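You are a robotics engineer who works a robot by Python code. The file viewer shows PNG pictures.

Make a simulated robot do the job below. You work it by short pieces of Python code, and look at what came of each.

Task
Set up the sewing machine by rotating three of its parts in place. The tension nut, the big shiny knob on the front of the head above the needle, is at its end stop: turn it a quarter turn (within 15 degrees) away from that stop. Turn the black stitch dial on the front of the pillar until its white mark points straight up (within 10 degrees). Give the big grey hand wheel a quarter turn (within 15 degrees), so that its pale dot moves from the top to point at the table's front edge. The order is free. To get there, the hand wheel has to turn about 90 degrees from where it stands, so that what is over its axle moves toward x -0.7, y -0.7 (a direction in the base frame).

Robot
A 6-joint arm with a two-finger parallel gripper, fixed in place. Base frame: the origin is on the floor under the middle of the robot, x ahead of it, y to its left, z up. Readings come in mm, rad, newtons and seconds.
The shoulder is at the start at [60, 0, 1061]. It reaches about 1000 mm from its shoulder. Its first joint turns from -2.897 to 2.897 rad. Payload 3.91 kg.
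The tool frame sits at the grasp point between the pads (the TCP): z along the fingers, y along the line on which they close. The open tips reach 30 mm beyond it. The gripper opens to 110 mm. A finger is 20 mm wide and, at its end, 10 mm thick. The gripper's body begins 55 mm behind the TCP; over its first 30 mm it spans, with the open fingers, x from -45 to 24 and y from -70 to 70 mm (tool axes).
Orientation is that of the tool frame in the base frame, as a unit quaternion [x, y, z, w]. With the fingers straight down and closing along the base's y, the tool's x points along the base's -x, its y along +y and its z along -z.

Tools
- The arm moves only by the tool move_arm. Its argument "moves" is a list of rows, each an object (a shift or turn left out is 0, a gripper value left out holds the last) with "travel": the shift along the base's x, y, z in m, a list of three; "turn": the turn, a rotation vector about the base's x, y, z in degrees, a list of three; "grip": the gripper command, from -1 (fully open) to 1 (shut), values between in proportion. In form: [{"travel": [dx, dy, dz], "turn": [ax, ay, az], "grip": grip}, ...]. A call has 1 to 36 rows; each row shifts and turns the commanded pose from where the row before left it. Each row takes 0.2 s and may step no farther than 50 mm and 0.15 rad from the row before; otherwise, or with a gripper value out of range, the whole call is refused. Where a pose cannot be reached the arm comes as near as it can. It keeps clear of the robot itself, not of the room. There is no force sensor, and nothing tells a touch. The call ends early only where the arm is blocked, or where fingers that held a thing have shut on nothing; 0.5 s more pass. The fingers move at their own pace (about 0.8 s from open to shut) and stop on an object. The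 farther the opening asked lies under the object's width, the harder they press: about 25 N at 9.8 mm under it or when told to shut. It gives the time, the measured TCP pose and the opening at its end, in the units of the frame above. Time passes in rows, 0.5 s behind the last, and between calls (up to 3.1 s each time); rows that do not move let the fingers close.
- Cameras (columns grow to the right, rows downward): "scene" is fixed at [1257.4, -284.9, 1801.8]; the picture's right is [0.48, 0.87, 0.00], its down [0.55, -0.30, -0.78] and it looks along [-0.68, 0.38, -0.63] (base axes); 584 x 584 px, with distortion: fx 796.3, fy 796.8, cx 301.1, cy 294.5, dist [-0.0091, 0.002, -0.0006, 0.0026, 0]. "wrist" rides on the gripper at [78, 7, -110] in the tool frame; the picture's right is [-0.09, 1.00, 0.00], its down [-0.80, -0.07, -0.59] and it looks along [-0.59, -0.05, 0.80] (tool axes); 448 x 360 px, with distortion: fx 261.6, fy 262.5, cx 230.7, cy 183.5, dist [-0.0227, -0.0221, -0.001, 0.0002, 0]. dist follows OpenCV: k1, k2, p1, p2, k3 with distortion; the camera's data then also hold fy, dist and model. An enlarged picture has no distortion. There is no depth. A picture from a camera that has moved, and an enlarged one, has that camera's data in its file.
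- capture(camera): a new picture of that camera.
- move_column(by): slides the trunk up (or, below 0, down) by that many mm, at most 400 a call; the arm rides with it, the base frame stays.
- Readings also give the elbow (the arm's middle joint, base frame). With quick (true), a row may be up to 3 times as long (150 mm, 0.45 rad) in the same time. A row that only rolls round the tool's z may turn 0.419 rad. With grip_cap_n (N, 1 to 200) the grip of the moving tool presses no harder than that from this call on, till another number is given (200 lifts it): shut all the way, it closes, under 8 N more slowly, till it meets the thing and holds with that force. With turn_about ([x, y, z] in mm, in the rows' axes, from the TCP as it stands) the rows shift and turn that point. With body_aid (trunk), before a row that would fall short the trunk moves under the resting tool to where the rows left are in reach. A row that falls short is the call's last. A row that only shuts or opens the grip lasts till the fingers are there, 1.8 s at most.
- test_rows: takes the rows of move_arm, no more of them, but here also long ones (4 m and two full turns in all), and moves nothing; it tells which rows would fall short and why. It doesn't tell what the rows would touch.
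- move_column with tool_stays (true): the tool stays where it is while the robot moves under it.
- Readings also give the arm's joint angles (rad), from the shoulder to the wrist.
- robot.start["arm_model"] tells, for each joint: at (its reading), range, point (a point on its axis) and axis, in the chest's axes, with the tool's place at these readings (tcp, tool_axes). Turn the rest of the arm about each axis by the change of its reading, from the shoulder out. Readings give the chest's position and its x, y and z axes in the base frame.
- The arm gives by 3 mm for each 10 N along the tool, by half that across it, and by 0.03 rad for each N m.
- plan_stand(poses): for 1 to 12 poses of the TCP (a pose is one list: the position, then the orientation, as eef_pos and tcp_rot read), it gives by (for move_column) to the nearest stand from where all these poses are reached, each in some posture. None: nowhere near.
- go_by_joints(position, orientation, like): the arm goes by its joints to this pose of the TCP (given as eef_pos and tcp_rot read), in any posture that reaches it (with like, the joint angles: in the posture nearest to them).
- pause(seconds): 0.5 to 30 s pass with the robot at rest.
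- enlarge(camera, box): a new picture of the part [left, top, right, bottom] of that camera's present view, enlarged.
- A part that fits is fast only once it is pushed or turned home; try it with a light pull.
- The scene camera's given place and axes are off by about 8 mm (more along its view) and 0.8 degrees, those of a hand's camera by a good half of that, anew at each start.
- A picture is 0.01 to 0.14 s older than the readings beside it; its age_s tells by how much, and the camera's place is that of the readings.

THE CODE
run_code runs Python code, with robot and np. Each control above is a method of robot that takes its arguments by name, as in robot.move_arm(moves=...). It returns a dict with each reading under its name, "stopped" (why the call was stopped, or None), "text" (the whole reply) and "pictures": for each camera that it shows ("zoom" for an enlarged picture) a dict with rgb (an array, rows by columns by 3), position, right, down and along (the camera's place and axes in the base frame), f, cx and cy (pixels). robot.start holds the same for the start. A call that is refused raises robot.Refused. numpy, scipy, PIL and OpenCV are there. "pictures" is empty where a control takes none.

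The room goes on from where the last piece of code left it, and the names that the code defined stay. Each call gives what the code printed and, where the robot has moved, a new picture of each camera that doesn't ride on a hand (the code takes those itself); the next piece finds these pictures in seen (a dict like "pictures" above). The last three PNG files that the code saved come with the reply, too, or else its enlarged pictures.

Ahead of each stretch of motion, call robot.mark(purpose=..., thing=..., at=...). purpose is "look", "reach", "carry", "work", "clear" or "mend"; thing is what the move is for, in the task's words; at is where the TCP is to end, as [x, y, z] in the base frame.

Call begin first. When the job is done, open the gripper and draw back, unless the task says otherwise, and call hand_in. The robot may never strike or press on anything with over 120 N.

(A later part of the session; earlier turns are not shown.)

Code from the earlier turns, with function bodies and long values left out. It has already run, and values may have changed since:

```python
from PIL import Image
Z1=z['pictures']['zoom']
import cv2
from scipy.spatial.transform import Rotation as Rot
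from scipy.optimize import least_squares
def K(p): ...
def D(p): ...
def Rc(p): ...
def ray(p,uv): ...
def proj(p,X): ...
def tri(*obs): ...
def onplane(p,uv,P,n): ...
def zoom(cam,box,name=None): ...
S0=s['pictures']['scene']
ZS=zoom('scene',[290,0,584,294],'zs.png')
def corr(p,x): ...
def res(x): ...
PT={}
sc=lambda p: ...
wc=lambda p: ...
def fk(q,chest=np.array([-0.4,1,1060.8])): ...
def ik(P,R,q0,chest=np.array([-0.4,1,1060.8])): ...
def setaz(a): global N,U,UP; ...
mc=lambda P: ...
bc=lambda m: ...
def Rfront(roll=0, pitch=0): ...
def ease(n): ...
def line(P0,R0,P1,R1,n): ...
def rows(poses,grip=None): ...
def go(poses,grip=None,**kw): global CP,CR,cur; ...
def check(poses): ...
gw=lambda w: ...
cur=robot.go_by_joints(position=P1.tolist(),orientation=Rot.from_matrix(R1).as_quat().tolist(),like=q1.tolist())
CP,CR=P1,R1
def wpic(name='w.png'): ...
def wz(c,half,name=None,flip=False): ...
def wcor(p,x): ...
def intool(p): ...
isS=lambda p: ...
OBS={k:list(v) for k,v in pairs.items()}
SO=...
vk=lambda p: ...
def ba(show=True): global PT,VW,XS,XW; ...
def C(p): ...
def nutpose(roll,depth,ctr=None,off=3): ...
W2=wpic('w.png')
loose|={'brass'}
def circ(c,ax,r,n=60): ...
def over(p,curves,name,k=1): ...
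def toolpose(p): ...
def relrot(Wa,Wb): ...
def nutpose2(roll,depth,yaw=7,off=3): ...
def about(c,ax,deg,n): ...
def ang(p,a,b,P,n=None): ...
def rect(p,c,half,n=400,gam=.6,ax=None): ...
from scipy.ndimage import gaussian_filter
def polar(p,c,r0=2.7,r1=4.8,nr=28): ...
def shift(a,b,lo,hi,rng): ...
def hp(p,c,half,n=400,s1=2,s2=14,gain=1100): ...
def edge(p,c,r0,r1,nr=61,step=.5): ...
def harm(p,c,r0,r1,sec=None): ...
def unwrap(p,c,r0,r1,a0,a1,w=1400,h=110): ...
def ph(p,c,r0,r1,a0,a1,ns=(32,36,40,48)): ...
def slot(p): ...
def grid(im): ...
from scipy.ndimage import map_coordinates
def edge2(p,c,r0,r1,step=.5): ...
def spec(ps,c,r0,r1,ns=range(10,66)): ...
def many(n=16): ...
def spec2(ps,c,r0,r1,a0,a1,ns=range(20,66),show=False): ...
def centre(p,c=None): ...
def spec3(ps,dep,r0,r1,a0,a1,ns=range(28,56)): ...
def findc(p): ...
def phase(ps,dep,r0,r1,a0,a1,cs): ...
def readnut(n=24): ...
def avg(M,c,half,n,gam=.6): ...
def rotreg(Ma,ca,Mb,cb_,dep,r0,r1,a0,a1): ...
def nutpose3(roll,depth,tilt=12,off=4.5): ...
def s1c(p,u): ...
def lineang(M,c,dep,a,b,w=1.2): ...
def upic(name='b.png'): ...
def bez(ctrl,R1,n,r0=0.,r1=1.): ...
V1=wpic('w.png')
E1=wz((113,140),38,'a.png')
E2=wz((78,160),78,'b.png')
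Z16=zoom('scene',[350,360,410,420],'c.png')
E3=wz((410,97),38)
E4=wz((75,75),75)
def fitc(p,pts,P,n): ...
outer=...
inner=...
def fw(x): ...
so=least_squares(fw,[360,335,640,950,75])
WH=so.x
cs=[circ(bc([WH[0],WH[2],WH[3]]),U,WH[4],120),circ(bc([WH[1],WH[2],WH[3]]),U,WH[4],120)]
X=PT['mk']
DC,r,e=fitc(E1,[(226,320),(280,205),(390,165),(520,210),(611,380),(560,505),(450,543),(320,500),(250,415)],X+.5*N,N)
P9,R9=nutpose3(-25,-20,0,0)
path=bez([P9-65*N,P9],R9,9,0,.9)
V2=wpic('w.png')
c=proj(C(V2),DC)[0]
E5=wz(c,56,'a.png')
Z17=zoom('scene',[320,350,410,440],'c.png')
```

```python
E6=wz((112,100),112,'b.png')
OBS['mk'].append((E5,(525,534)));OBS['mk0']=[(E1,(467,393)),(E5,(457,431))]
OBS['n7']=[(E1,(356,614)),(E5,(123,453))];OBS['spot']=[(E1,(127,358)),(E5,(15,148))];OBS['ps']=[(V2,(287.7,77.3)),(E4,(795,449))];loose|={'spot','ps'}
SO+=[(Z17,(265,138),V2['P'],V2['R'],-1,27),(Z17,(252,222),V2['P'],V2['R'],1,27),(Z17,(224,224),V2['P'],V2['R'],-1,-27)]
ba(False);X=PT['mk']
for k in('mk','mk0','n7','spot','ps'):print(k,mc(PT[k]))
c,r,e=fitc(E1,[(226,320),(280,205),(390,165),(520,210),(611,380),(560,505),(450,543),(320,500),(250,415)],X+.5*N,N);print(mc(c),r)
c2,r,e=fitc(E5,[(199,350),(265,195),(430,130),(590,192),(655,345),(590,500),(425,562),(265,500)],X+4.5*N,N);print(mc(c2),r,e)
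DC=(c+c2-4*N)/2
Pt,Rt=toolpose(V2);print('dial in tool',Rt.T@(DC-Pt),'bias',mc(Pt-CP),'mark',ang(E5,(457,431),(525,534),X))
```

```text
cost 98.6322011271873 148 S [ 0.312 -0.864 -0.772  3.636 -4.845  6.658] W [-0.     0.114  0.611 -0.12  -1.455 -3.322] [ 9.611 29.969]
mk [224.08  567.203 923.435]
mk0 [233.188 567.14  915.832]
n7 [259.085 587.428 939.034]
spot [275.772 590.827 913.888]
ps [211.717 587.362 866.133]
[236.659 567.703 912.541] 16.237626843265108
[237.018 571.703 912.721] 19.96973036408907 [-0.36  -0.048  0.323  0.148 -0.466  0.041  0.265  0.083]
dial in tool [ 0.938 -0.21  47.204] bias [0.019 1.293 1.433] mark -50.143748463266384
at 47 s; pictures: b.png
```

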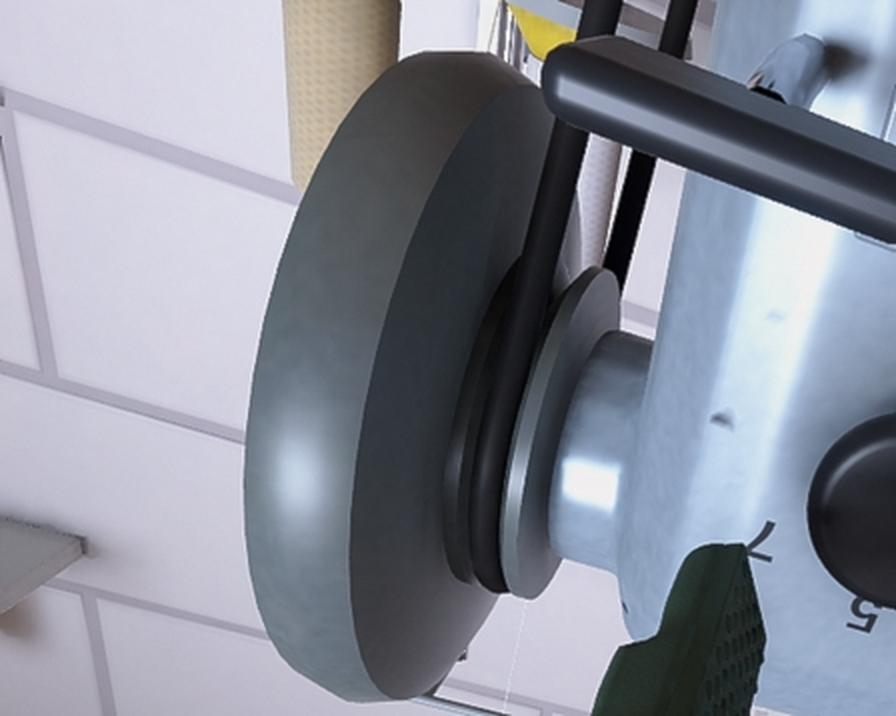

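```python
P10=CP+CR@[0.7,-0.2,28.2]
robot.mark(purpose='reach',thing='stitch dial',at=P10.tolist())
path=line(CP,CR,P10,CR,4)+[(P10,CR)]
go(path,[gw(50)]*4+[1],grip_cap_n=18)
E7=wz((230,160),62,'b.png')
assert 35<cur['grip_width']<43
robot.mark(purpose='work',thing='stitch dial',at=P10.tolist())
go(about(P10,N,50.5,7))
E8=wz((230,160),62,'a.png')
Image.fromarray(rect(E8,DC,32,800,.7)).save('c.png')
```

```text
t: 49.3
eef_pos: [554.9, 223.4, 910.8]
tcp_rot: [-0.407, 0.579, 0.127, 0.695]
grip_width: 39.5
joint angles: [-0.386, 0.752, 0.0, 2.058, -0.428, -1.265, -0.297]
elbow: [298.0, 96.7, 1262.1]
joints allow a turn about the tool's z of: [3.316, -2.618]
trunk travel left (down, up): [-326.0, 214.0]
chest position: [1.4, 0.6, 910.8]
chest axes: [[1.0, 0.0, -0.0012], [0.0, 1.0, -0.0004], [0.0012, 0.0004, 1.0]]
err [ 2.518  0.865 -0.797] [-0.099  0.251 -0.04 ]
t: 51.1
eef_pos: [554.4, 223.9, 910.8]
tcp_rot: [-0.121, 0.697, 0.411, 0.575]
grip_width: 39.5
joint angles: [-0.387, 0.752, 0.0, 2.058, -0.426, -1.267, 0.581]
elbow: [298.0, 96.7, 1262.1]
joints allow a turn about the tool's z of: [2.269, -3.491]
trunk travel left (down, up): [-326.0, 214.0]
chest position: [1.4, 0.7, 910.8]
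chest axes: [[1.0, 0.0, -0.0011], [0.0, 1.0, -0.0005], [0.0011, 0.0005, 1.0]]
err [ 1.811  0.871 -0.797] [-0.052  0.208 -0.095]
at 51 s; pictures: scene, b.png, a.png, c.png
```

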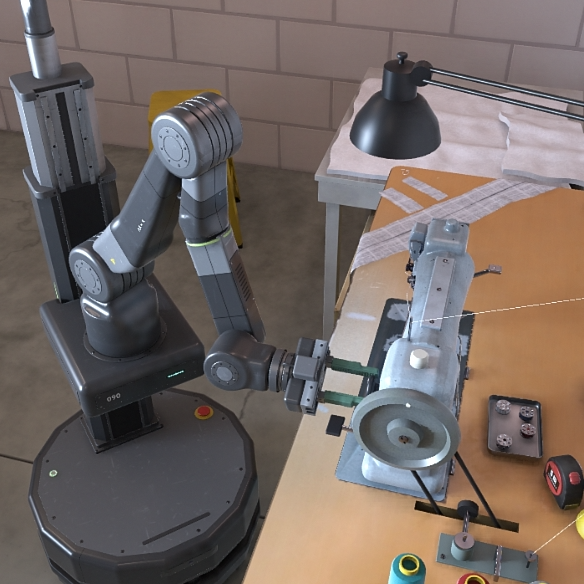

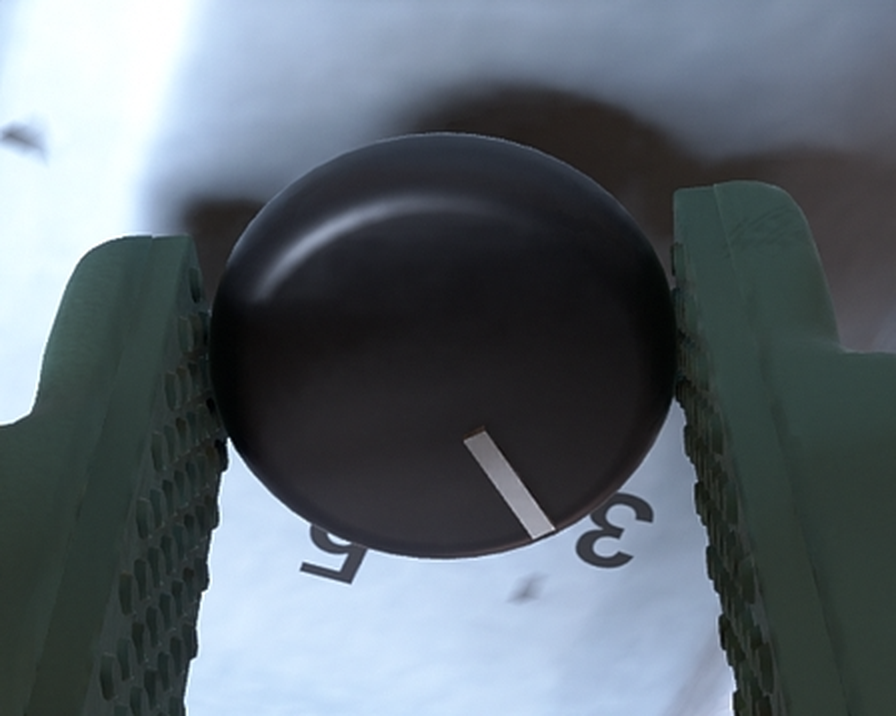

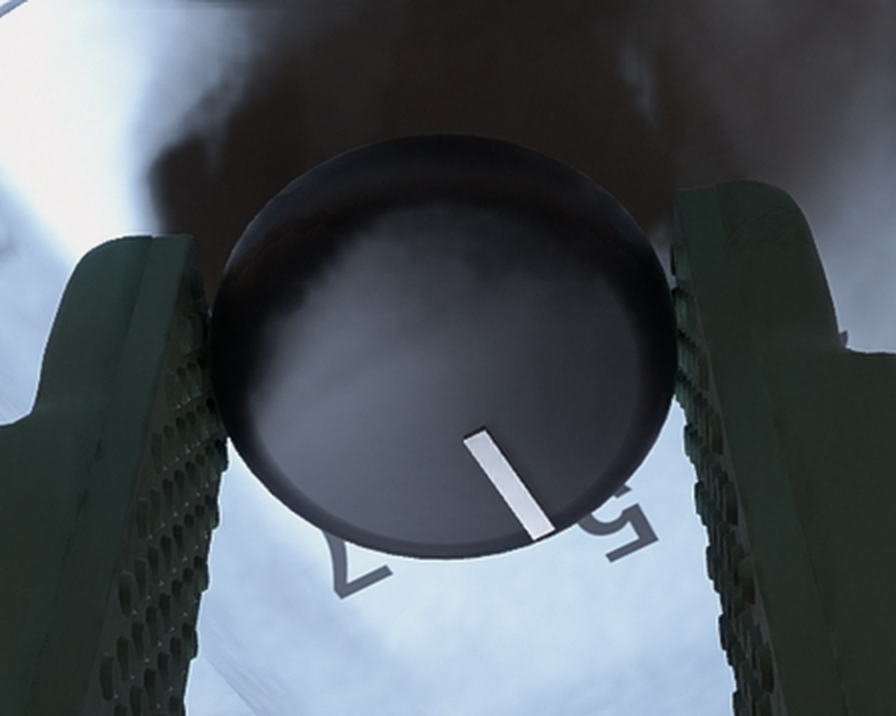

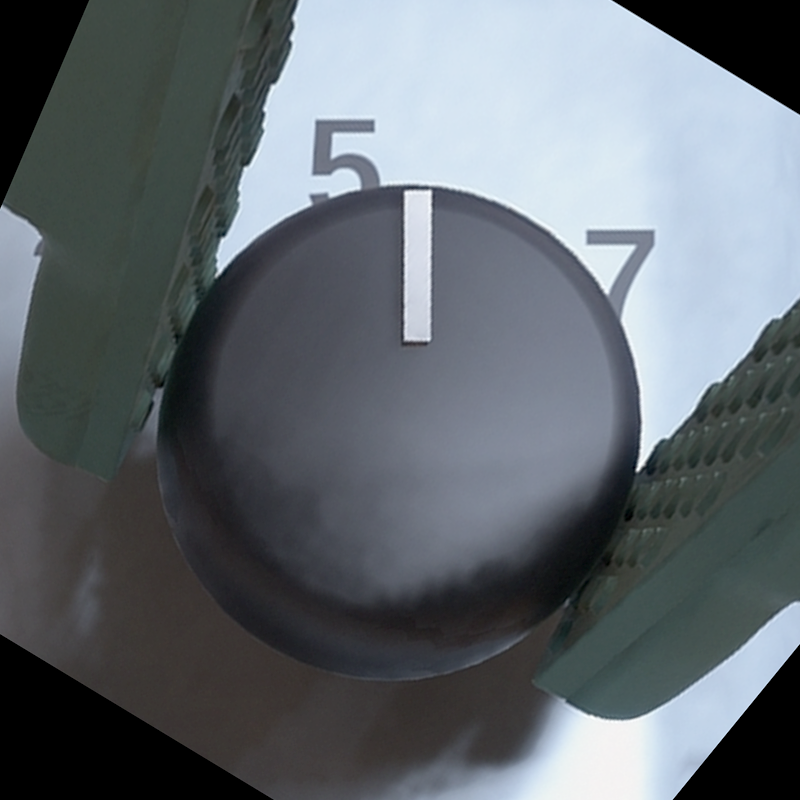

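```python
print('mark',ang(E8,(475,434),(545,535),X))
inner2=inner+[(E6,u) for u in[(525,85),(480,115),(430,200),(385,320),(358,440),(350,560),(358,650),(385,695),(410,697)]]
def fw(x):
    r=[]
    for L,uu,rr in((outer,x[0],x[4]),(inner2,x[1],x[5])):
        for p,u in L:
            cu=proj(C(p),circ(bc([uu,x[2],x[3]]),U,rr,720));i=np.argmin(np.linalg.norm(cu[1:-1]-u,axis=1))+1;t=cu[i+1]-cu[i-1];t/=np.linalg.norm(t);d=u-cu[i]
            r.append(t[0]*d[1]-t[1]*d[0])
    return r
so=least_squares(fw,[353,335,640,952,73,73]);print('wheel',so.x,np.round(so.fun,1));WH=so.x
print('dot',mc(onplane(C(Z1),(318,243),(WH[0]+4)*U,U)))
o,d=ray(C(ZS),(210,272))
for t in(1100,1200,1250,1300,1350):
    c=o+d*t;q=onplane(C(W2),(435,242),c,UP);print(t,mc(c).round(),round(t*91/ZS['f']),round(np.linalg.norm(q-c)))
WC=bc([(WH[0]+WH[1])/2+.5,WH[2],WH[3]])
def wpose(p,rtip):
    R=Rfront(0,p);return WC-R[:,2]*(rtip+30),R
ch=np.array([0,1,911.]);q=[-.4,.8,0,.6,0.1,1.5,-.4]
for p,rt in[(80,100),(80,54)]+[(p,54) for p in range(65,-11,-15)]+[(-10,130)]:
    q,e=ik(*wpose(p,rt),q,ch);print(p,rt,q.round(2),round(e,3),mc(fk(q,ch)[2][3]).round())
    if (p,rt)==(80,100):qw=q.copy()
Pr,Rr=bc([262,495,965]),Rfront(8,12)
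qr,e=ik(Pr,Rr,cur['joint angles'],ch);print(qr)
for t in np.linspace(0,1,11):
    p,R,pts=fk(qr+(qw-qr)*t,ch);print(mc(p).round(),[mc(p+R@[0,y,30]).round() for y in(40,-40)],mc(p+R@[100,7,-110]).round())
Image.fromarray(cv2.resize(V2['rgb'][170:240,170:310],None,fx=6,fy=6,interpolation=cv2.INTER_CUBIC)).save('a.png')
cs=[circ(bc([WH[0],WH[2],WH[3]]),U,WH[4],120),circ(bc([WH[1],WH[2],WH[3]]),U,WH[5],120)];over(E6,cs,'b.png')
```

```text
mark 0.805166515271087
wheel [352.561 333.157 638.275 952.053  73.75   73.124] [ 3.9  1.2  0.4  1.4 -1.  -1.4 -0.2 -2.6 -6.3 -5.  -1.7  1.1  4.7  6.
 -1.8  2.8  6.2  1.8 -0.6  0.3  5.8 14.1 10.4 -0.8 -5.  -3.2 -3.5 -4.
 -4.3 -5.3 -3.6 -3.  -5.4 -4.2 -5.9 -5.5]
dot [ 356.561  639.061 1016.466]
1100 [ 138.  561. 1293.] 63 279
1200 [  50.  550. 1246.] 69 197
1250 [   6.  545. 1222.] 72 159
1300 [ -37.  540. 1199.] 75 123
1350 [ -81.  535. 1175.] 78 93
80 100 [-0.39  0.73  0.    0.65  0.07  1.61 -0.39] 0.0 [ 141.  271. 1265.]
80 54 [-0.4   0.75  0.    0.74  0.07  1.5  -0.4 ] 0.0 [ 143.  278. 1260.]
65 54 [-0.34  0.6   0.    1.02  0.2   1.13 -0.5 ] 0.0 [ 131.  223. 1295.]
50 54 [-0.28  0.5   0.    1.24  0.45  0.82 -0.73] 0.0 [ 124.  184. 1312.]
35 54 [-0.18  0.47  0.    1.39  0.91  0.63 -1.19] 0.0 [ 130.  165. 1317.]
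20 54 [-0.05  0.51  0.    1.51  1.55  0.69 -1.86] 0.0 [ 157.  165. 1310.]
5 54 [ 0.04  0.64  0.    1.61  2.01  0.96 -2.35] 0.0 [ 203.  186. 1287.]
-10 54 [ 0.07  0.81  0.    1.64  2.25  1.29 -2.61] 0.0 [ 254.  223. 1243.]
-10 130 [ 0.2   0.8   0.    1.77  2.15  1.42 -2.66] 0.0 [ 272.  190. 1248.]
[-0.227  0.464  0.     2.127 -0.725 -0.915  0.502]
[262. 495. 965.] [array([222., 526., 964.]), array([302., 523., 953.])] [241. 367. 892.]
[313. 526. 962.] [array([278., 561., 953.]), array([357., 549., 952.])] [285. 394. 901.]
[357. 551. 964.] [array([327., 587., 948.]), array([404., 567., 956.])] [320. 415. 917.]
[393. 569. 970.] [array([366., 606., 948.]), array([441., 580., 962.])] [344. 432. 937.]
[417. 584. 977.] [array([393., 619., 951.]), array([466., 590., 969.])] [359. 447. 961.]
[429. 595. 987.] [array([407., 627., 956.]), array([478., 598., 977.])] [366. 460. 989.]
[430. 604. 998.] [array([406., 633., 965.]), array([479., 605., 986.])] [ 365.  471. 1020.]
[ 420.  611. 1013.] [array([393., 636., 978.]), array([467., 612., 997.])] [ 360.  481. 1054.]
[ 400.  616. 1031.] [array([370., 635., 996.]), array([ 446.,  617., 1010.])] [ 352.  489. 1091.]
[ 374.  618. 1053.] [array([ 338.,  631., 1020.]), array([ 417.,  621., 1028.])] [ 344.  495. 1131.]
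[ 343.  616. 1080.] [array([ 303.,  621., 1051.]), array([ 383.,  621., 1051.])] [ 336.  498. 1171.]
at 51 s; pictures: a.png, b.png
```

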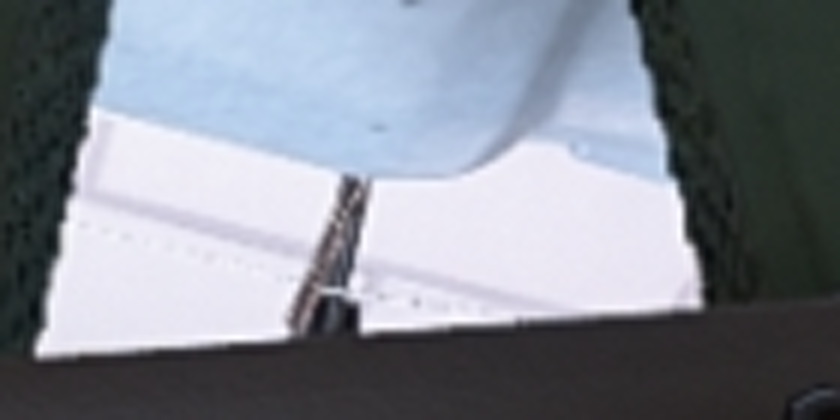

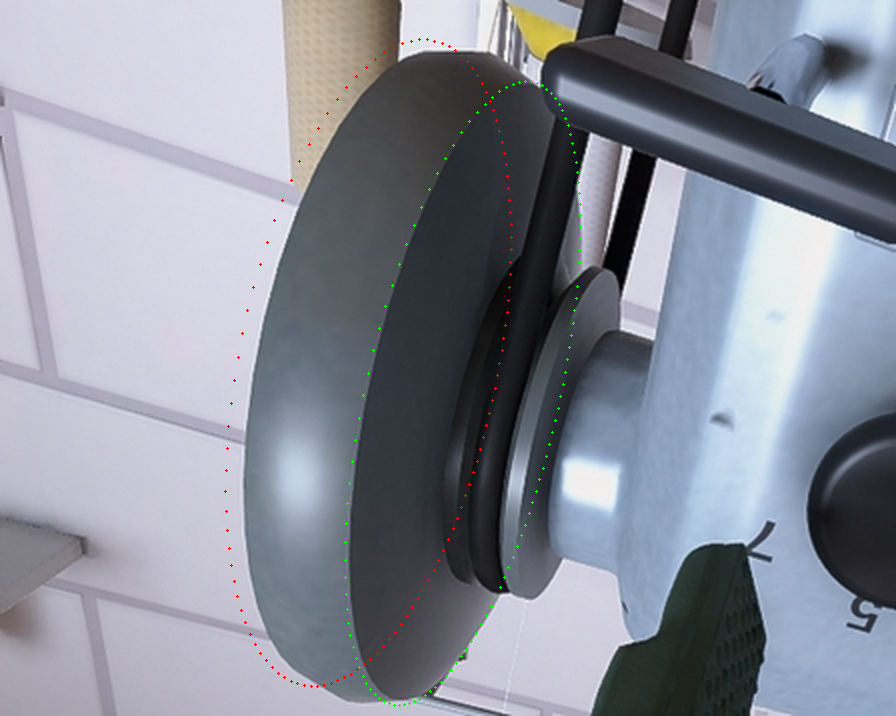

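```python
from math import comb
WC=bc([342.5,638.5,952])
Pw,Rw=wpose(80,98)
qa,_=ik(CP,CR,cur['joint angles'],ch);qw,_=ik(Pw,Rw,qw,ch)
ctrl=np.array([CP,CP-85*N,bc([300,470,1080]),Pw-Rw[:,2]*60,Pw]);k=4
def pose_t(t,q):
    P=sum(comb(k,i)*(1-t)**(k-i)*t**i*ctrl[i] for i in range(k+1))
    u=np.clip((t-.04)/.92,0,1);u=u*u*(3-2*u)*.5+u*.5
    w=qa[4:]+(qw[4:]-qa[4:])*u;u0=-qa[5]/(qw[5]-qa[5])
    w[0]=qa[4]*max(0,1-u/(u0-.1))**1.5+qw[4]*max(0,(u-u0-.1)/(.9-u0))
    def f(x):return fk(np.r_[x[0],x[1],0,x[2],w],ch)[0]-P
    x=least_squares(f,q[[0,1,3]]).x;q=np.r_[x[0],x[1],0,x[2],w];return P,Rot.from_matrix(fk(q,ch)[1]).as_matrix(),q
dense=[];q=qa
for t in np.linspace(0,1,301):P,R,q=pose_t(t,q);dense.append((P,R,q))
cost=np.r_[0,np.cumsum([np.hypot(np.linalg.norm(b[0]-a[0])/42,np.linalg.norm(Rot.from_matrix(b[1]@a[1].T).as_rotvec())/.14) for a,b in zip(dense,dense[1:])])]
n=int(cost[-1])+3;sel=[dense[int(np.argmin(abs(cost-cost[-1]*t)))] for t in ease(n)]
pathW=[(P,R) for P,R,q in sel];pathW[-1]=(Pw,Rw)
def clear(P,R,w=54):
    pts=np.array([mc(P+R@[x,y,z]) for x in(-10,10) for y in(-w/2-12,-w/2,w/2,w/2+12) for z in(30,0,-40)]+[mc(P+R@[x,y,-55]) for x in(-45,24) for y in(-70,0,70)]+[mc(P+R@[100,7,-100])])
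    box=lambda lo,hi:np.linalg.norm(np.maximum(0,np.maximum(np.array(lo)-pts,pts-np.array(hi))),axis=1).min()
    wh=np.hypot(np.maximum(0,np.hypot(pts[:,1]-638.5,pts[:,2]-952)-76),np.maximum(0,abs(pts[:,0]-343)-14)).min()
    dl=np.hypot(np.maximum(0,np.hypot(pts[:,0]-237,pts[:,2]-912.5)-20),np.maximum(0,567-pts[:,1])).min()
    return np.round([wh,dl,box([170,587,760],[300,690,1020]),box([250,514,845],[298,590,856])])
for P,R,q in sel:print(mc(P).round(),q.round(2),clear(P,R))
print(robot.test_rows(moves=rows(pathW+[wpose(80,54)]+[wpose(p,54) for p in range(70,-11,-10)]))['text'],n)
```

```text
[237. 534. 913.] [-0.38  0.73  0.    2.1  -0.42 -1.26  0.58] [53.  9. 22. 31.]
[240. 519. 921.] [-0.39  0.65  0.    2.13 -0.36 -1.16  0.54] [54. 16. 34. 37.]
[246. 506. 936.] [-0.42  0.55  0.    2.14 -0.26 -0.99  0.48] [54. 27. 43. 52.]
[254. 499. 955.] [-0.45  0.44  0.    2.12 -0.15 -0.78  0.41] [54. 37. 47. 71.]
[264. 497. 979.] [-0.46  0.34  0.    2.06 -0.05 -0.54  0.33] [55. 50. 47. 95.]
[ 275.  500. 1003.] [-0.45  0.27  0.    1.96  0.   -0.28  0.24] [ 54.  66.  42. 119.]
[ 284.  507. 1022.] [-0.44  0.24  0.    1.87  0.   -0.07  0.17] [ 54.  78.  36. 141.]
[ 292.  514. 1038.] [-0.43  0.23  0.    1.77  0.    0.13  0.11] [ 55.  90.  32. 158.]
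[ 300.  524. 1054.] [-0.42  0.24  0.    1.65  0.    0.34  0.04] [ 56. 102.  32. 173.]
[ 308.  536. 1069.] [-0.42  0.27  0.    1.52  0.01  0.54 -0.03] [ 56. 114.  31. 184.]
[ 315.  548. 1080.] [-0.41  0.32  0.    1.39  0.02  0.73 -0.1 ] [ 56. 124.  33. 193.]
[ 322.  561. 1089.] [-0.4   0.38  0.    1.24  0.03  0.92 -0.16] [ 54. 133.  37. 200.]
[ 329.  575. 1096.] [-0.4   0.45  0.    1.09  0.04  1.1  -0.23] [ 52. 140.  42. 206.]
[ 335.  589. 1098.] [-0.39  0.54  0.    0.94  0.05  1.28 -0.29] [ 49. 144.  45. 209.]
[ 339.  603. 1096.] [-0.39  0.63  0.    0.78  0.06  1.45 -0.34] [ 44. 144.  43. 208.]
[ 342.  612. 1089.] [-0.39  0.7   0.    0.67  0.07  1.58 -0.39] [ 36. 139.  37. 202.]
[ 343.  616. 1078.] [-0.39  0.73  0.    0.65  0.07  1.6  -0.39] [ 26. 130.  27. 192.]
every row is in reach 17
at 51 s; pictures: scene
```

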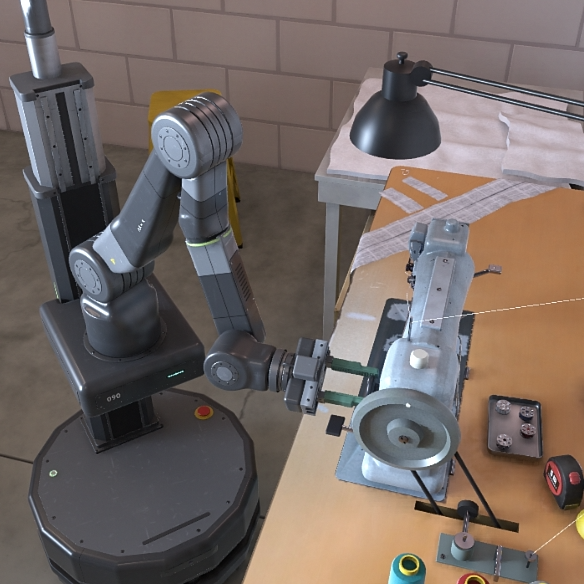

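```python
robot.mark(purpose='clear',thing='stitch dial',at=CP.tolist())
go([(CP,CR)],gw(54))
E9=wz((230,160),62);Image.fromarray(rect(E9,DC,32,500,.7)).save('c.png')
assert cur['grip_width']>50
robot.mark(purpose='reach',thing='hand wheel',at=Pw.tolist())
go(pathW,[gw(54)]*8+[gw(44)]*(len(pathW)-8))
V3=wpic('w.png')
G1=wz((228,125),100)
Z18=zoom('scene',[320,290,500,470])
Image.fromarray(np.hstack([over(G1,cs,None),cv2.resize(Z18['rgb'],(G1['rgb'].shape[0],)*2)])).save('a.png')
```

```text
t: 51.9
eef_pos: [553.1, 225.0, 911.9]
tcp_rot: [-0.122, 0.697, 0.41, 0.575]
grip_width: 54.4
joint angles: [-0.387, 0.75, 0.0, 2.058, -0.428, -1.265, 0.583]
elbow: [298.0, 96.7, 1262.1]
joints allow a turn about the tool's z of: [2.269, -3.491]
trunk travel left (down, up): [-326.0, 214.0]
chest position: [1.2, 0.7, 910.8]
chest axes: [[1.0, 0.0001, -0.001], [-0.0001, 1.0, -0.0006], [0.001, 0.0006, 1.0]]
err [0.112 0.744 0.303] [-0.113  0.062 -0.081]
t: 55.9
eef_pos: [675.5, 198.4, 1078.4]
tcp_rot: [-0.386, 0.918, 0.032, 0.079]
grip_width: 43.6
joint angles: [-0.393, 0.726, 0.0, 0.654, 0.065, 1.6, -0.394]
elbow: [289.8, 92.2, 1265.8]
joints allow a turn about the tool's z of: [3.316, -2.618]
trunk travel left (down, up): [-326.0, 214.0]
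chest position: [1.5, 0.8, 910.8]
chest axes: [[1.0, 0.0, -0.0014], [0.0, 1.0, -0.0007], [0.0014, 0.0007, 1.0]]
err [ 0.24  -1.3    0.345] [-0.217 -0.128  0.1  ]
at 56 s; pictures: scene, c.png, w.png, a.png
```

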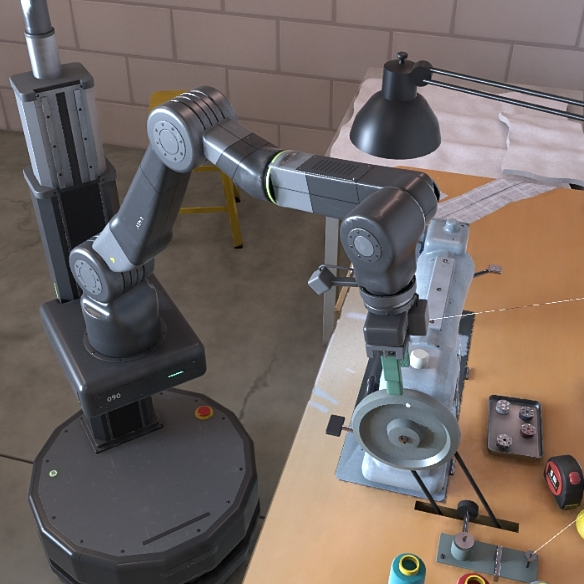

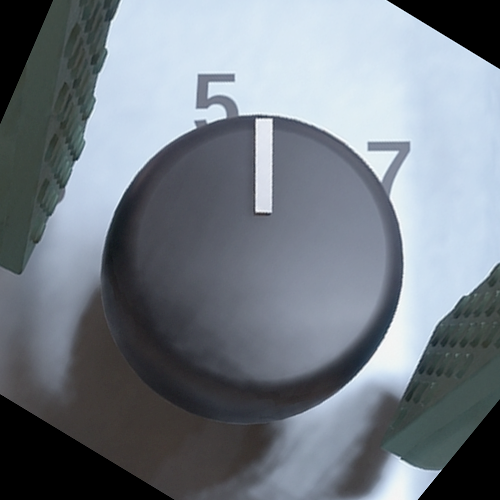

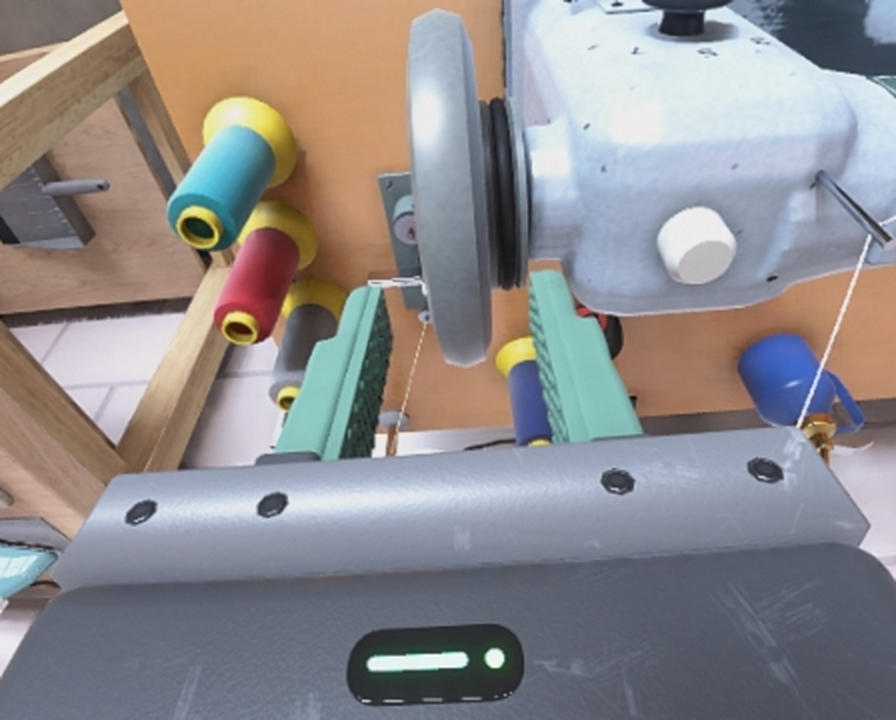

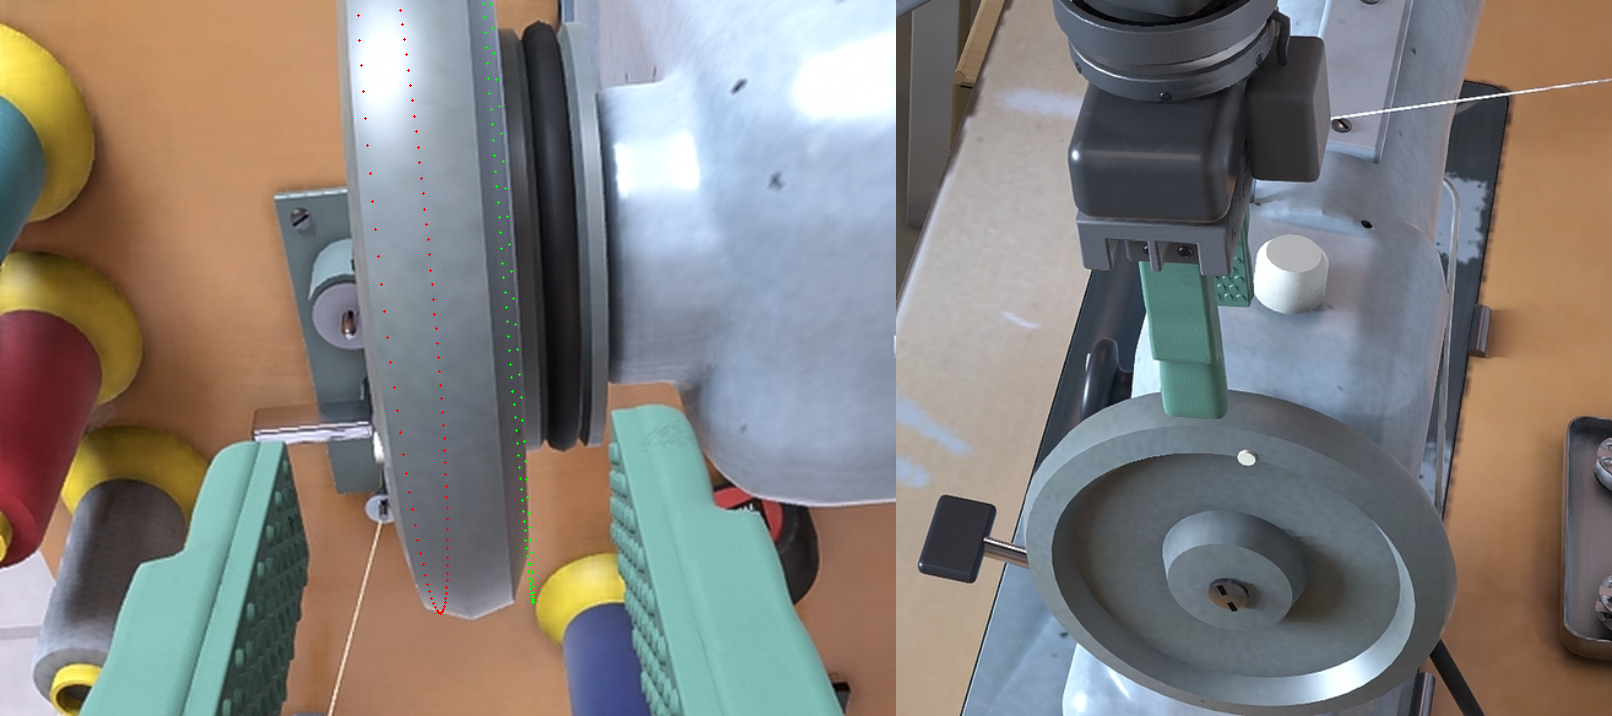

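```python
G2=wz((222,42),52,'a.png');G3=wz((230,150),52,'b.png')
inner3=inner2+[(G1,(467,10)),(G1,(490,300)),(G1,(508,520)),(G1,(515,602))]
crest=[(V3,(220,4.8)),(G1,(472,618)),(E6,(455,51)),(E6,(372,702)),(E2,(305,69)),(E2,(385,712))]
def fw2(x):
    ax=Rot.from_rotvec(UP*np.radians(x[6])).as_matrix()@U;c=bc([345,x[2],x[3]]);r=[]
    for L,uu,rr in((outer,x[0],x[4]),(inner3,x[1],x[5]),(crest,x[1]+8.5,x[7])):
        for p,u in L:
            cc=c+(uu-345)*ax+(bc([0,x[8],x[9]]) if isS(p) else 0)
            cu=proj(C(p),circ(cc,ax,rr,1440));i=np.argmin(np.linalg.norm(cu[1:-1]-u,axis=1))+1;t=cu[i+1]-cu[i-1];t/=np.linalg.norm(t);d=u-cu[i]
            if L is crest:e=u[1]-(cu[:,1].min() if u[1]<300 else cu[:,1].max())
            else:e=t[0]*d[1]-t[1]*d[0]
            r.append(e*np.linalg.norm(p['position']-c)/p['f']/.5)
    return r+[x[6]/.5,x[8]/2,x[9]/2,(x[0]-x[1]-17)/1]
so=least_squares(fw2,[353,336,639,952,73,73,0,75,0,0]);print(so.x,np.round(so.fun,1));W2H=so.x
for u in((343,150),(352,250),(362,350),(503,150),(512,250),(520,350)):
    o,d=ray(C(G1),u);ts=np.linspace(100,300,2001);Q=np.array([mc(o+d*t) for t in ts]);rr=np.hypot(Q[:,1]-so.x[2],Q[:,2]-so.x[3]);print(u,Q[np.argmax(rr<61)])
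```

```text
[351.981 334.728 638.043 952.452  73.744  73.273  -1.436  75.172   2.056
  -1.023] [-0.5 -0.8  0.2  1.3 -0.9 -1.2  1.3  1.1 -1.2 -1.3 -0.2  0.2  1.2  0.8
 -0.7  1.3  2.8  1.   0.8  0.8  3.7  7.5  4.8 -1.9 -2.7  1.   2.2 -2.8
 -5.1 -4.3 -2.1 -1.  -2.3 -2.3 -4.3 -2.9 -5.3 -2.2 -0.9 -1.2  2.2  0.4
 -0.6 -1.7 -2.4  0.5 -2.9  1.  -0.5  0.3]
(343, 150) [357.605 594.821 995.436]
(352, 250) [ 357.705  606.68  1004.768]
(362, 350) [ 358.107  620.978 1010.978]
(503, 150) [332.831 596.607 997.13 ]
(512, 250) [ 332.633  608.717 1005.861]
(520, 350) [ 332.518  623.312 1011.614]
at 56 s; pictures: a.png, b.png
```

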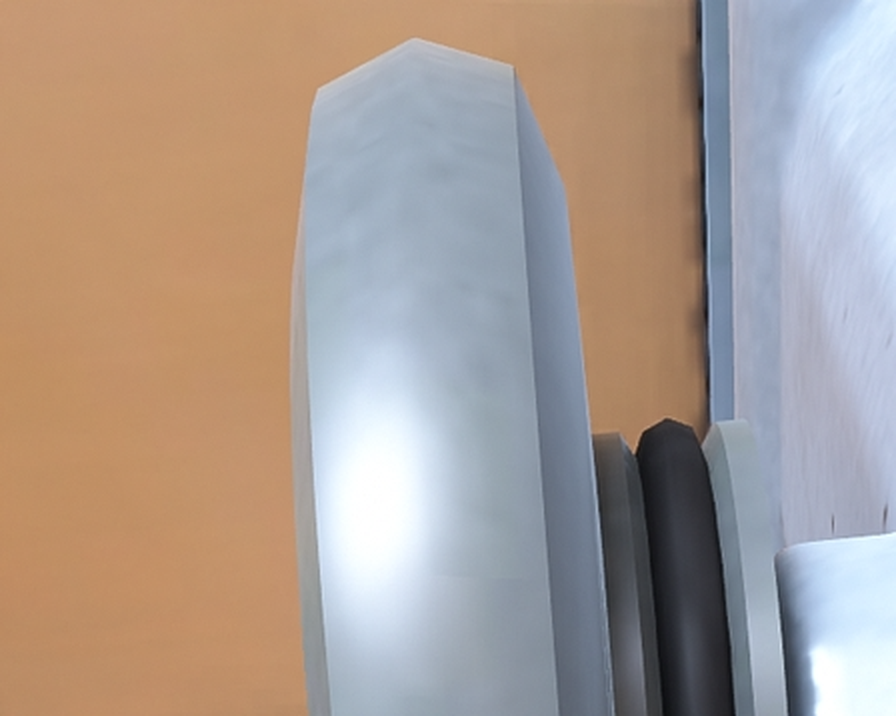

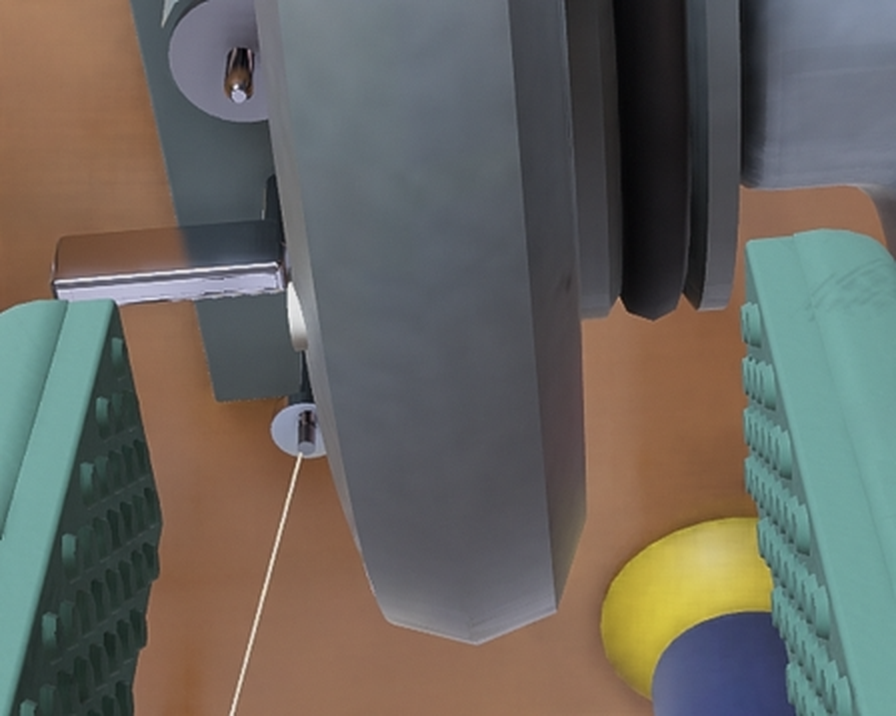

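```python
(o,d1),(o,d2)=ray(C(G2),(415,38)),ray(C(G3),(477,644));a,b=[mc(d)[1:]/np.linalg.norm(mc(d)[1:]) for d in(d1,d2)]
h=np.arccos(a@b)/2;m=(a+b)/np.linalg.norm(a+b);cc=mc(o)[1:]+m*75.5/np.sin(h);print('centre from this view',cc)
assert np.linalg.norm(cc-[638.2,952.3])<3
WC=bc([345.1,*((cc+[638.5,952.2])/2)])
Pg,Rg=wpose(80,51)
robot.mark(purpose='reach',thing='hand wheel',at=Pg.tolist())
go(line(CP,CR,Pg,Rg,5)+[(Pg,Rg)],[gw(44)]*5+[1],grip_cap_n=200)
Z19=zoom('scene',[320,340,480,500],'b.png')
assert 20<cur['grip_width']<30
path=about(WC,U,45,9);print(mc(path[-1][0]))
assert mc(path[-1][0])[1]<mc(CP)[1]
robot.mark(purpose='work',thing='hand wheel',at=about(WC,U,90,1)[-1][0].tolist())
def dot(z):
    g=z['rgb'].astype(float).min(2);th=np.radians(np.arange(-180,180,.5));X=WC+13*U+63.5*(np.outer(np.cos(th),UP)-np.outer(np.sin(th),N))
    uv=proj(C(z),X);v=map_coordinates(gaussian_filter(g,3)-gaussian_filter(g,9),[uv[:,1],uv[:,0]],order=1);return np.degrees(th[v.argmax()]),v.max()
print(dot(Z1),dot(Z19))
G4=wz((230,160),62,'a.png')
```

```text
centre from this view [638.264 952.376]
t: 58.1
eef_pos: [684.1, 204.9, 1032.6]
tcp_rot: [-0.384, 0.92, 0.032, 0.077]
grip_width: 25.5
joint angles: [-0.396, 0.756, 0.0, 0.731, 0.065, 1.497, -0.394]
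elbow: [298.5, 100.2, 1256.9]
joints allow a turn about the tool's z of: [3.316, -2.618]
trunk travel left (down, up): [-326.0, 214.0]
chest position: [2.4, 1.3, 912.1]
chest axes: [[1.0, -0.0001, -0.0017], [0.0001, 1.0, -0.0007], [0.0017, 0.0007, 1.0]]
err [-0.782  1.32   0.542] [-0.438 -0.014 -0.191]
[345.1   572.031 998.748]
(np.float64(-0.5), np.float64(63.68328694754689)) (np.float64(-69.5), np.float64(27.73548678233572))
at 58 s; pictures: scene, b.png, a.png
```

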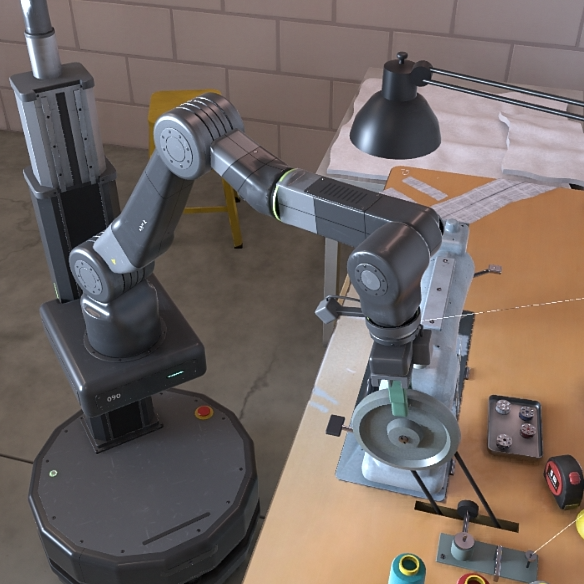

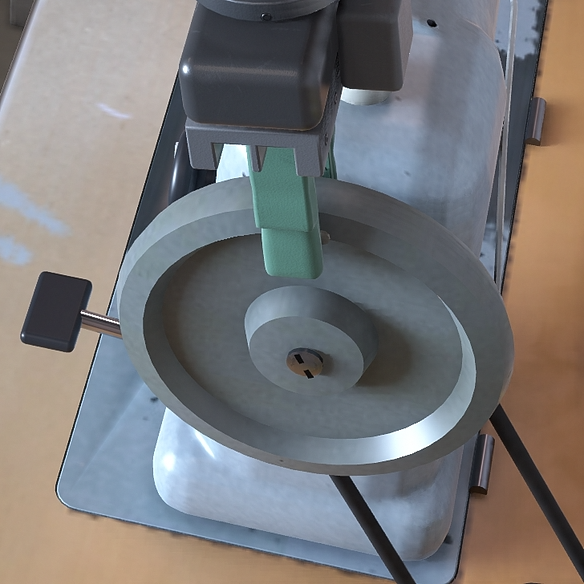

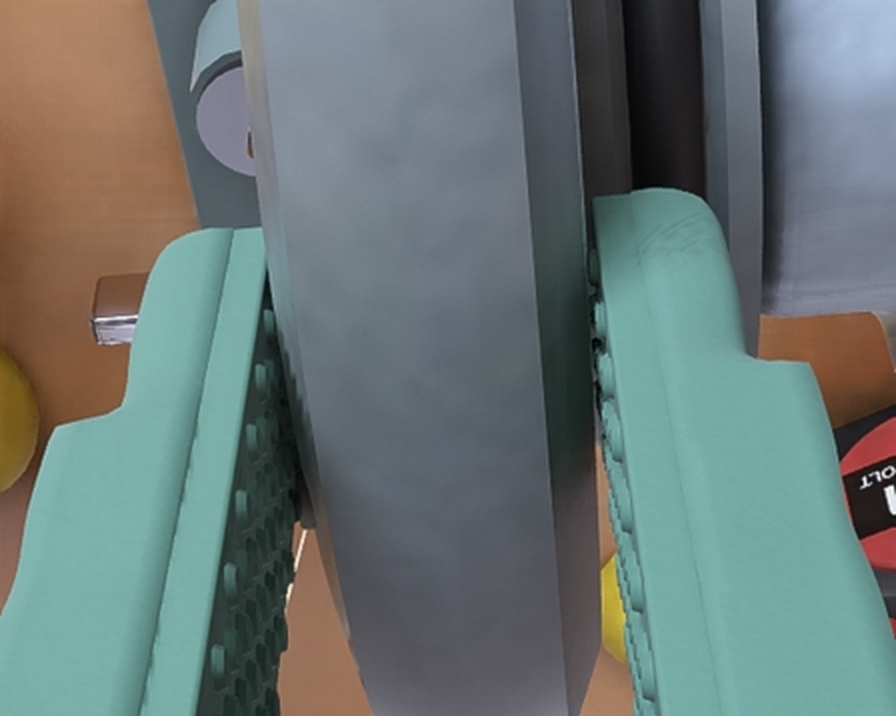

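```python
path=about(WC,U,90.5,17);print(robot.test_rows(moves=rows(path))['text'])
robot.mark(purpose='work',thing='hand wheel',at=path[-1][0].tolist())
go(path)
Z20=zoom('scene',[320,340,480,500],'b.png')
G5=wz((230,160),62,'a.png')
Image.fromarray(np.hstack([grid(rect(z,WC+13*U,90,600,.8,ax=N)) for z in(Z1,Z20)])).save('c.png')
```

```text
every row is in reach
t: 61.9
eef_pos: [637.4, 156.6, 939.4]
tcp_rot: [-0.246, 0.585, 0.298, 0.713]
grip_width: 25.2
joint angles: [0.065, 0.824, 0.0, 1.627, 2.264, 1.307, -2.62]
elbow: [343.3, -16.9, 1242.2]
joints allow a turn about the tool's z of: [5.585, -0.349]
trunk travel left (down, up): [-326.0, 214.0]
chest position: [-0.1, 0.5, 911.2]
chest axes: [[1.0, 0.0002, -0.0007], [-0.0002, 1.0, -0.0003], [0.0007, 0.0003, 1.0]]
err [-0.237 -0.284  1.873] [ 0.713 -0.123 -0.034]
at 62 s; pictures: scene, b.png, a.png, c.png
```

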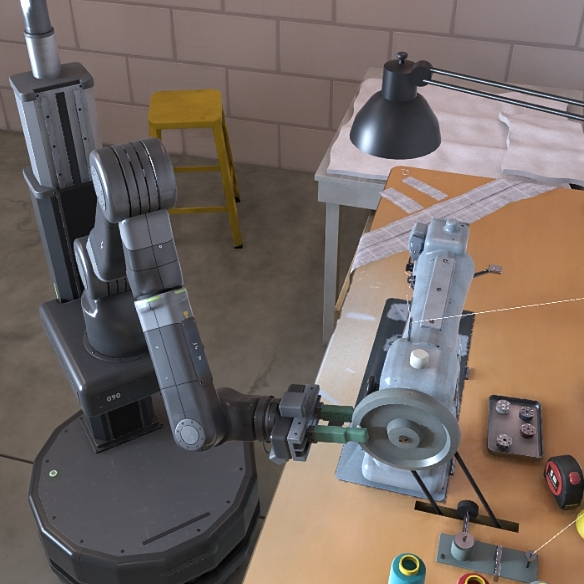

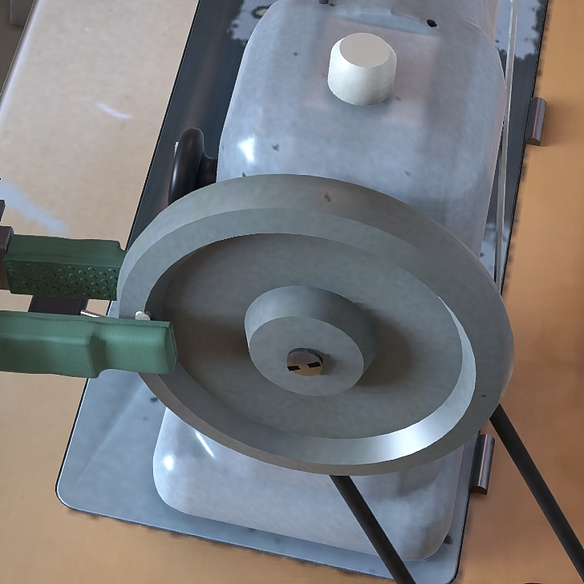

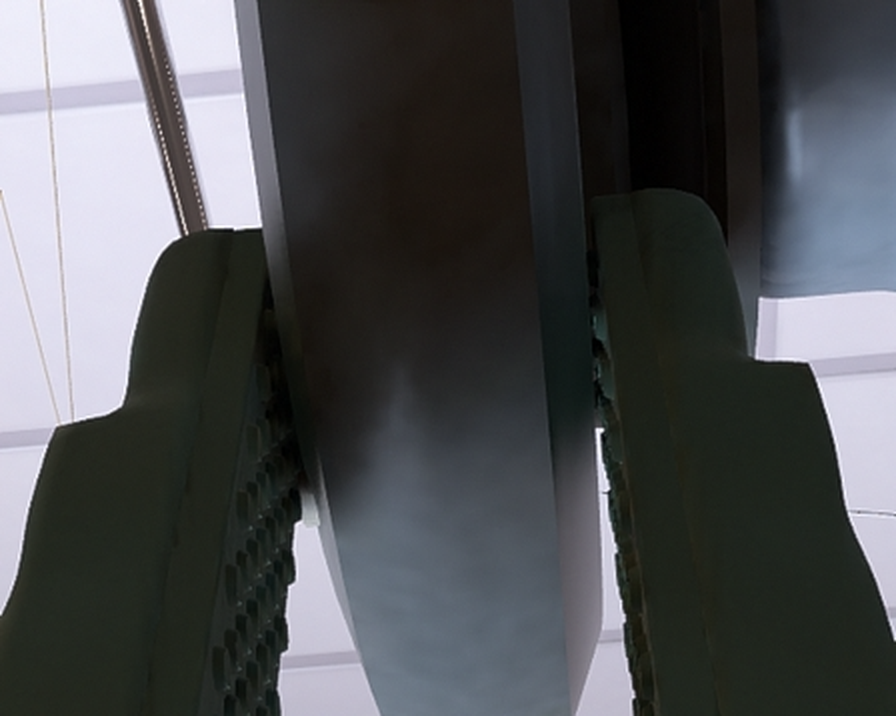

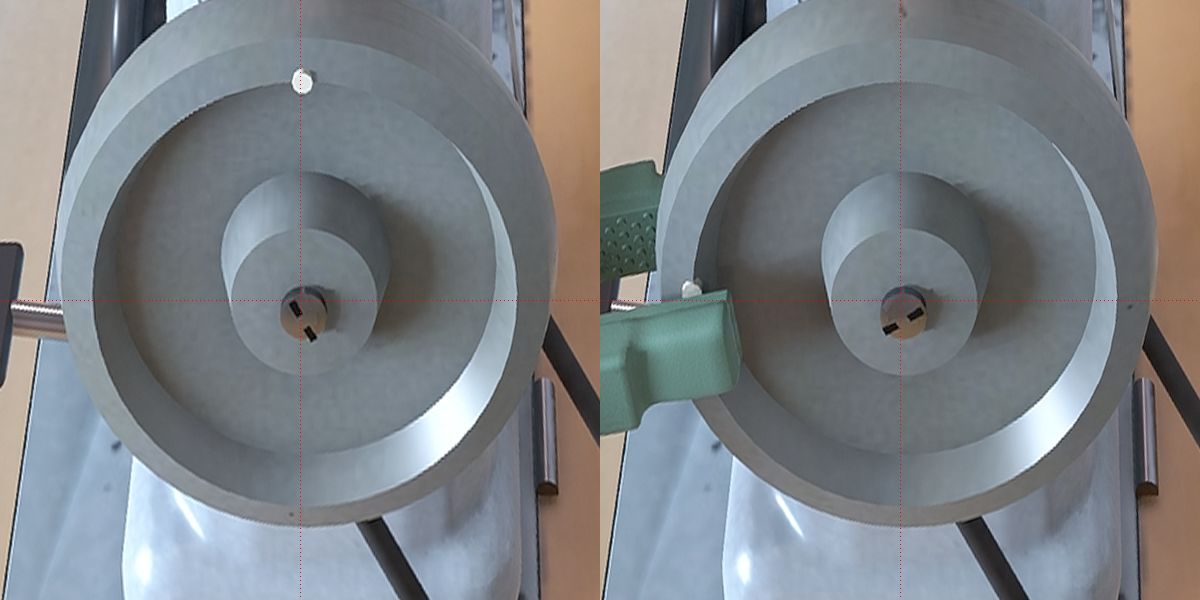

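```python
Pe=CP-115*N+25*UP;Re=Rfront(0,3)
path=[(CP,CR)]+bez([CP-60*N,Pe],Re,6,.25);print(robot.test_rows(moves=rows(path))['text'])
robot.mark(purpose='clear',thing='hand wheel',at=Pe.tolist())
go(path,[gw(44)]*4+[-1]*3)
Z21=zoom('scene',[320,340,480,500]);Z22=zoom('scene',[380,245,440,305])
V4=wpic('w.png');c=proj(C(V4),DC)[0];print(c);H1=wz(c,38)
print('dot',dot(Z1),dot(Z21))
Image.fromarray(np.hstack([grid(rect(Z21,WC+11.5*U+N,90,580,.8,ax=N)),rect(H1,DC,32,580,.8),cv2.resize(Z22['rgb'][110:400,170:370],None,fx=2,fy=2,interpolation=cv2.INTER_CUBIC)])).save('a.png')
Image.fromarray(np.hstack([S0['rgb'],robot.capture(camera='scene')['pictures']['scene']['rgb']])).save('b.png')
```

```text
every row is in reach
t: 65.1
eef_pos: [556.2, 74.6, 961.9]
tcp_rot: [-0.278, 0.669, 0.265, 0.636]
grip_width: 110.0
joint angles: [0.258, 0.546, 0.0, 1.803, 1.916, 1.171, -2.405]
elbow: [234.6, -45.1, 1305.6]
joints allow a turn about the tool's z of: [5.411, -0.524]
trunk travel left (down, up): [-326.0, 214.0]
chest position: [0.1, -0.0, 911.1]
chest axes: [[1.0, 0.0, -0.0009], [0.0, 1.0, 0.0002], [0.0009, -0.0002, 1.0]]
err [-0.678 -0.684 -0.627] [ 0.126  0.054 -0.318]
[354.732  37.796]
dot (np.float64(-0.5), np.float64(63.68328694754689)) (np.float64(88.5), np.float64(69.67649863549994))
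at 65 s; pictures: scene, w.png, a.png, b.png
```

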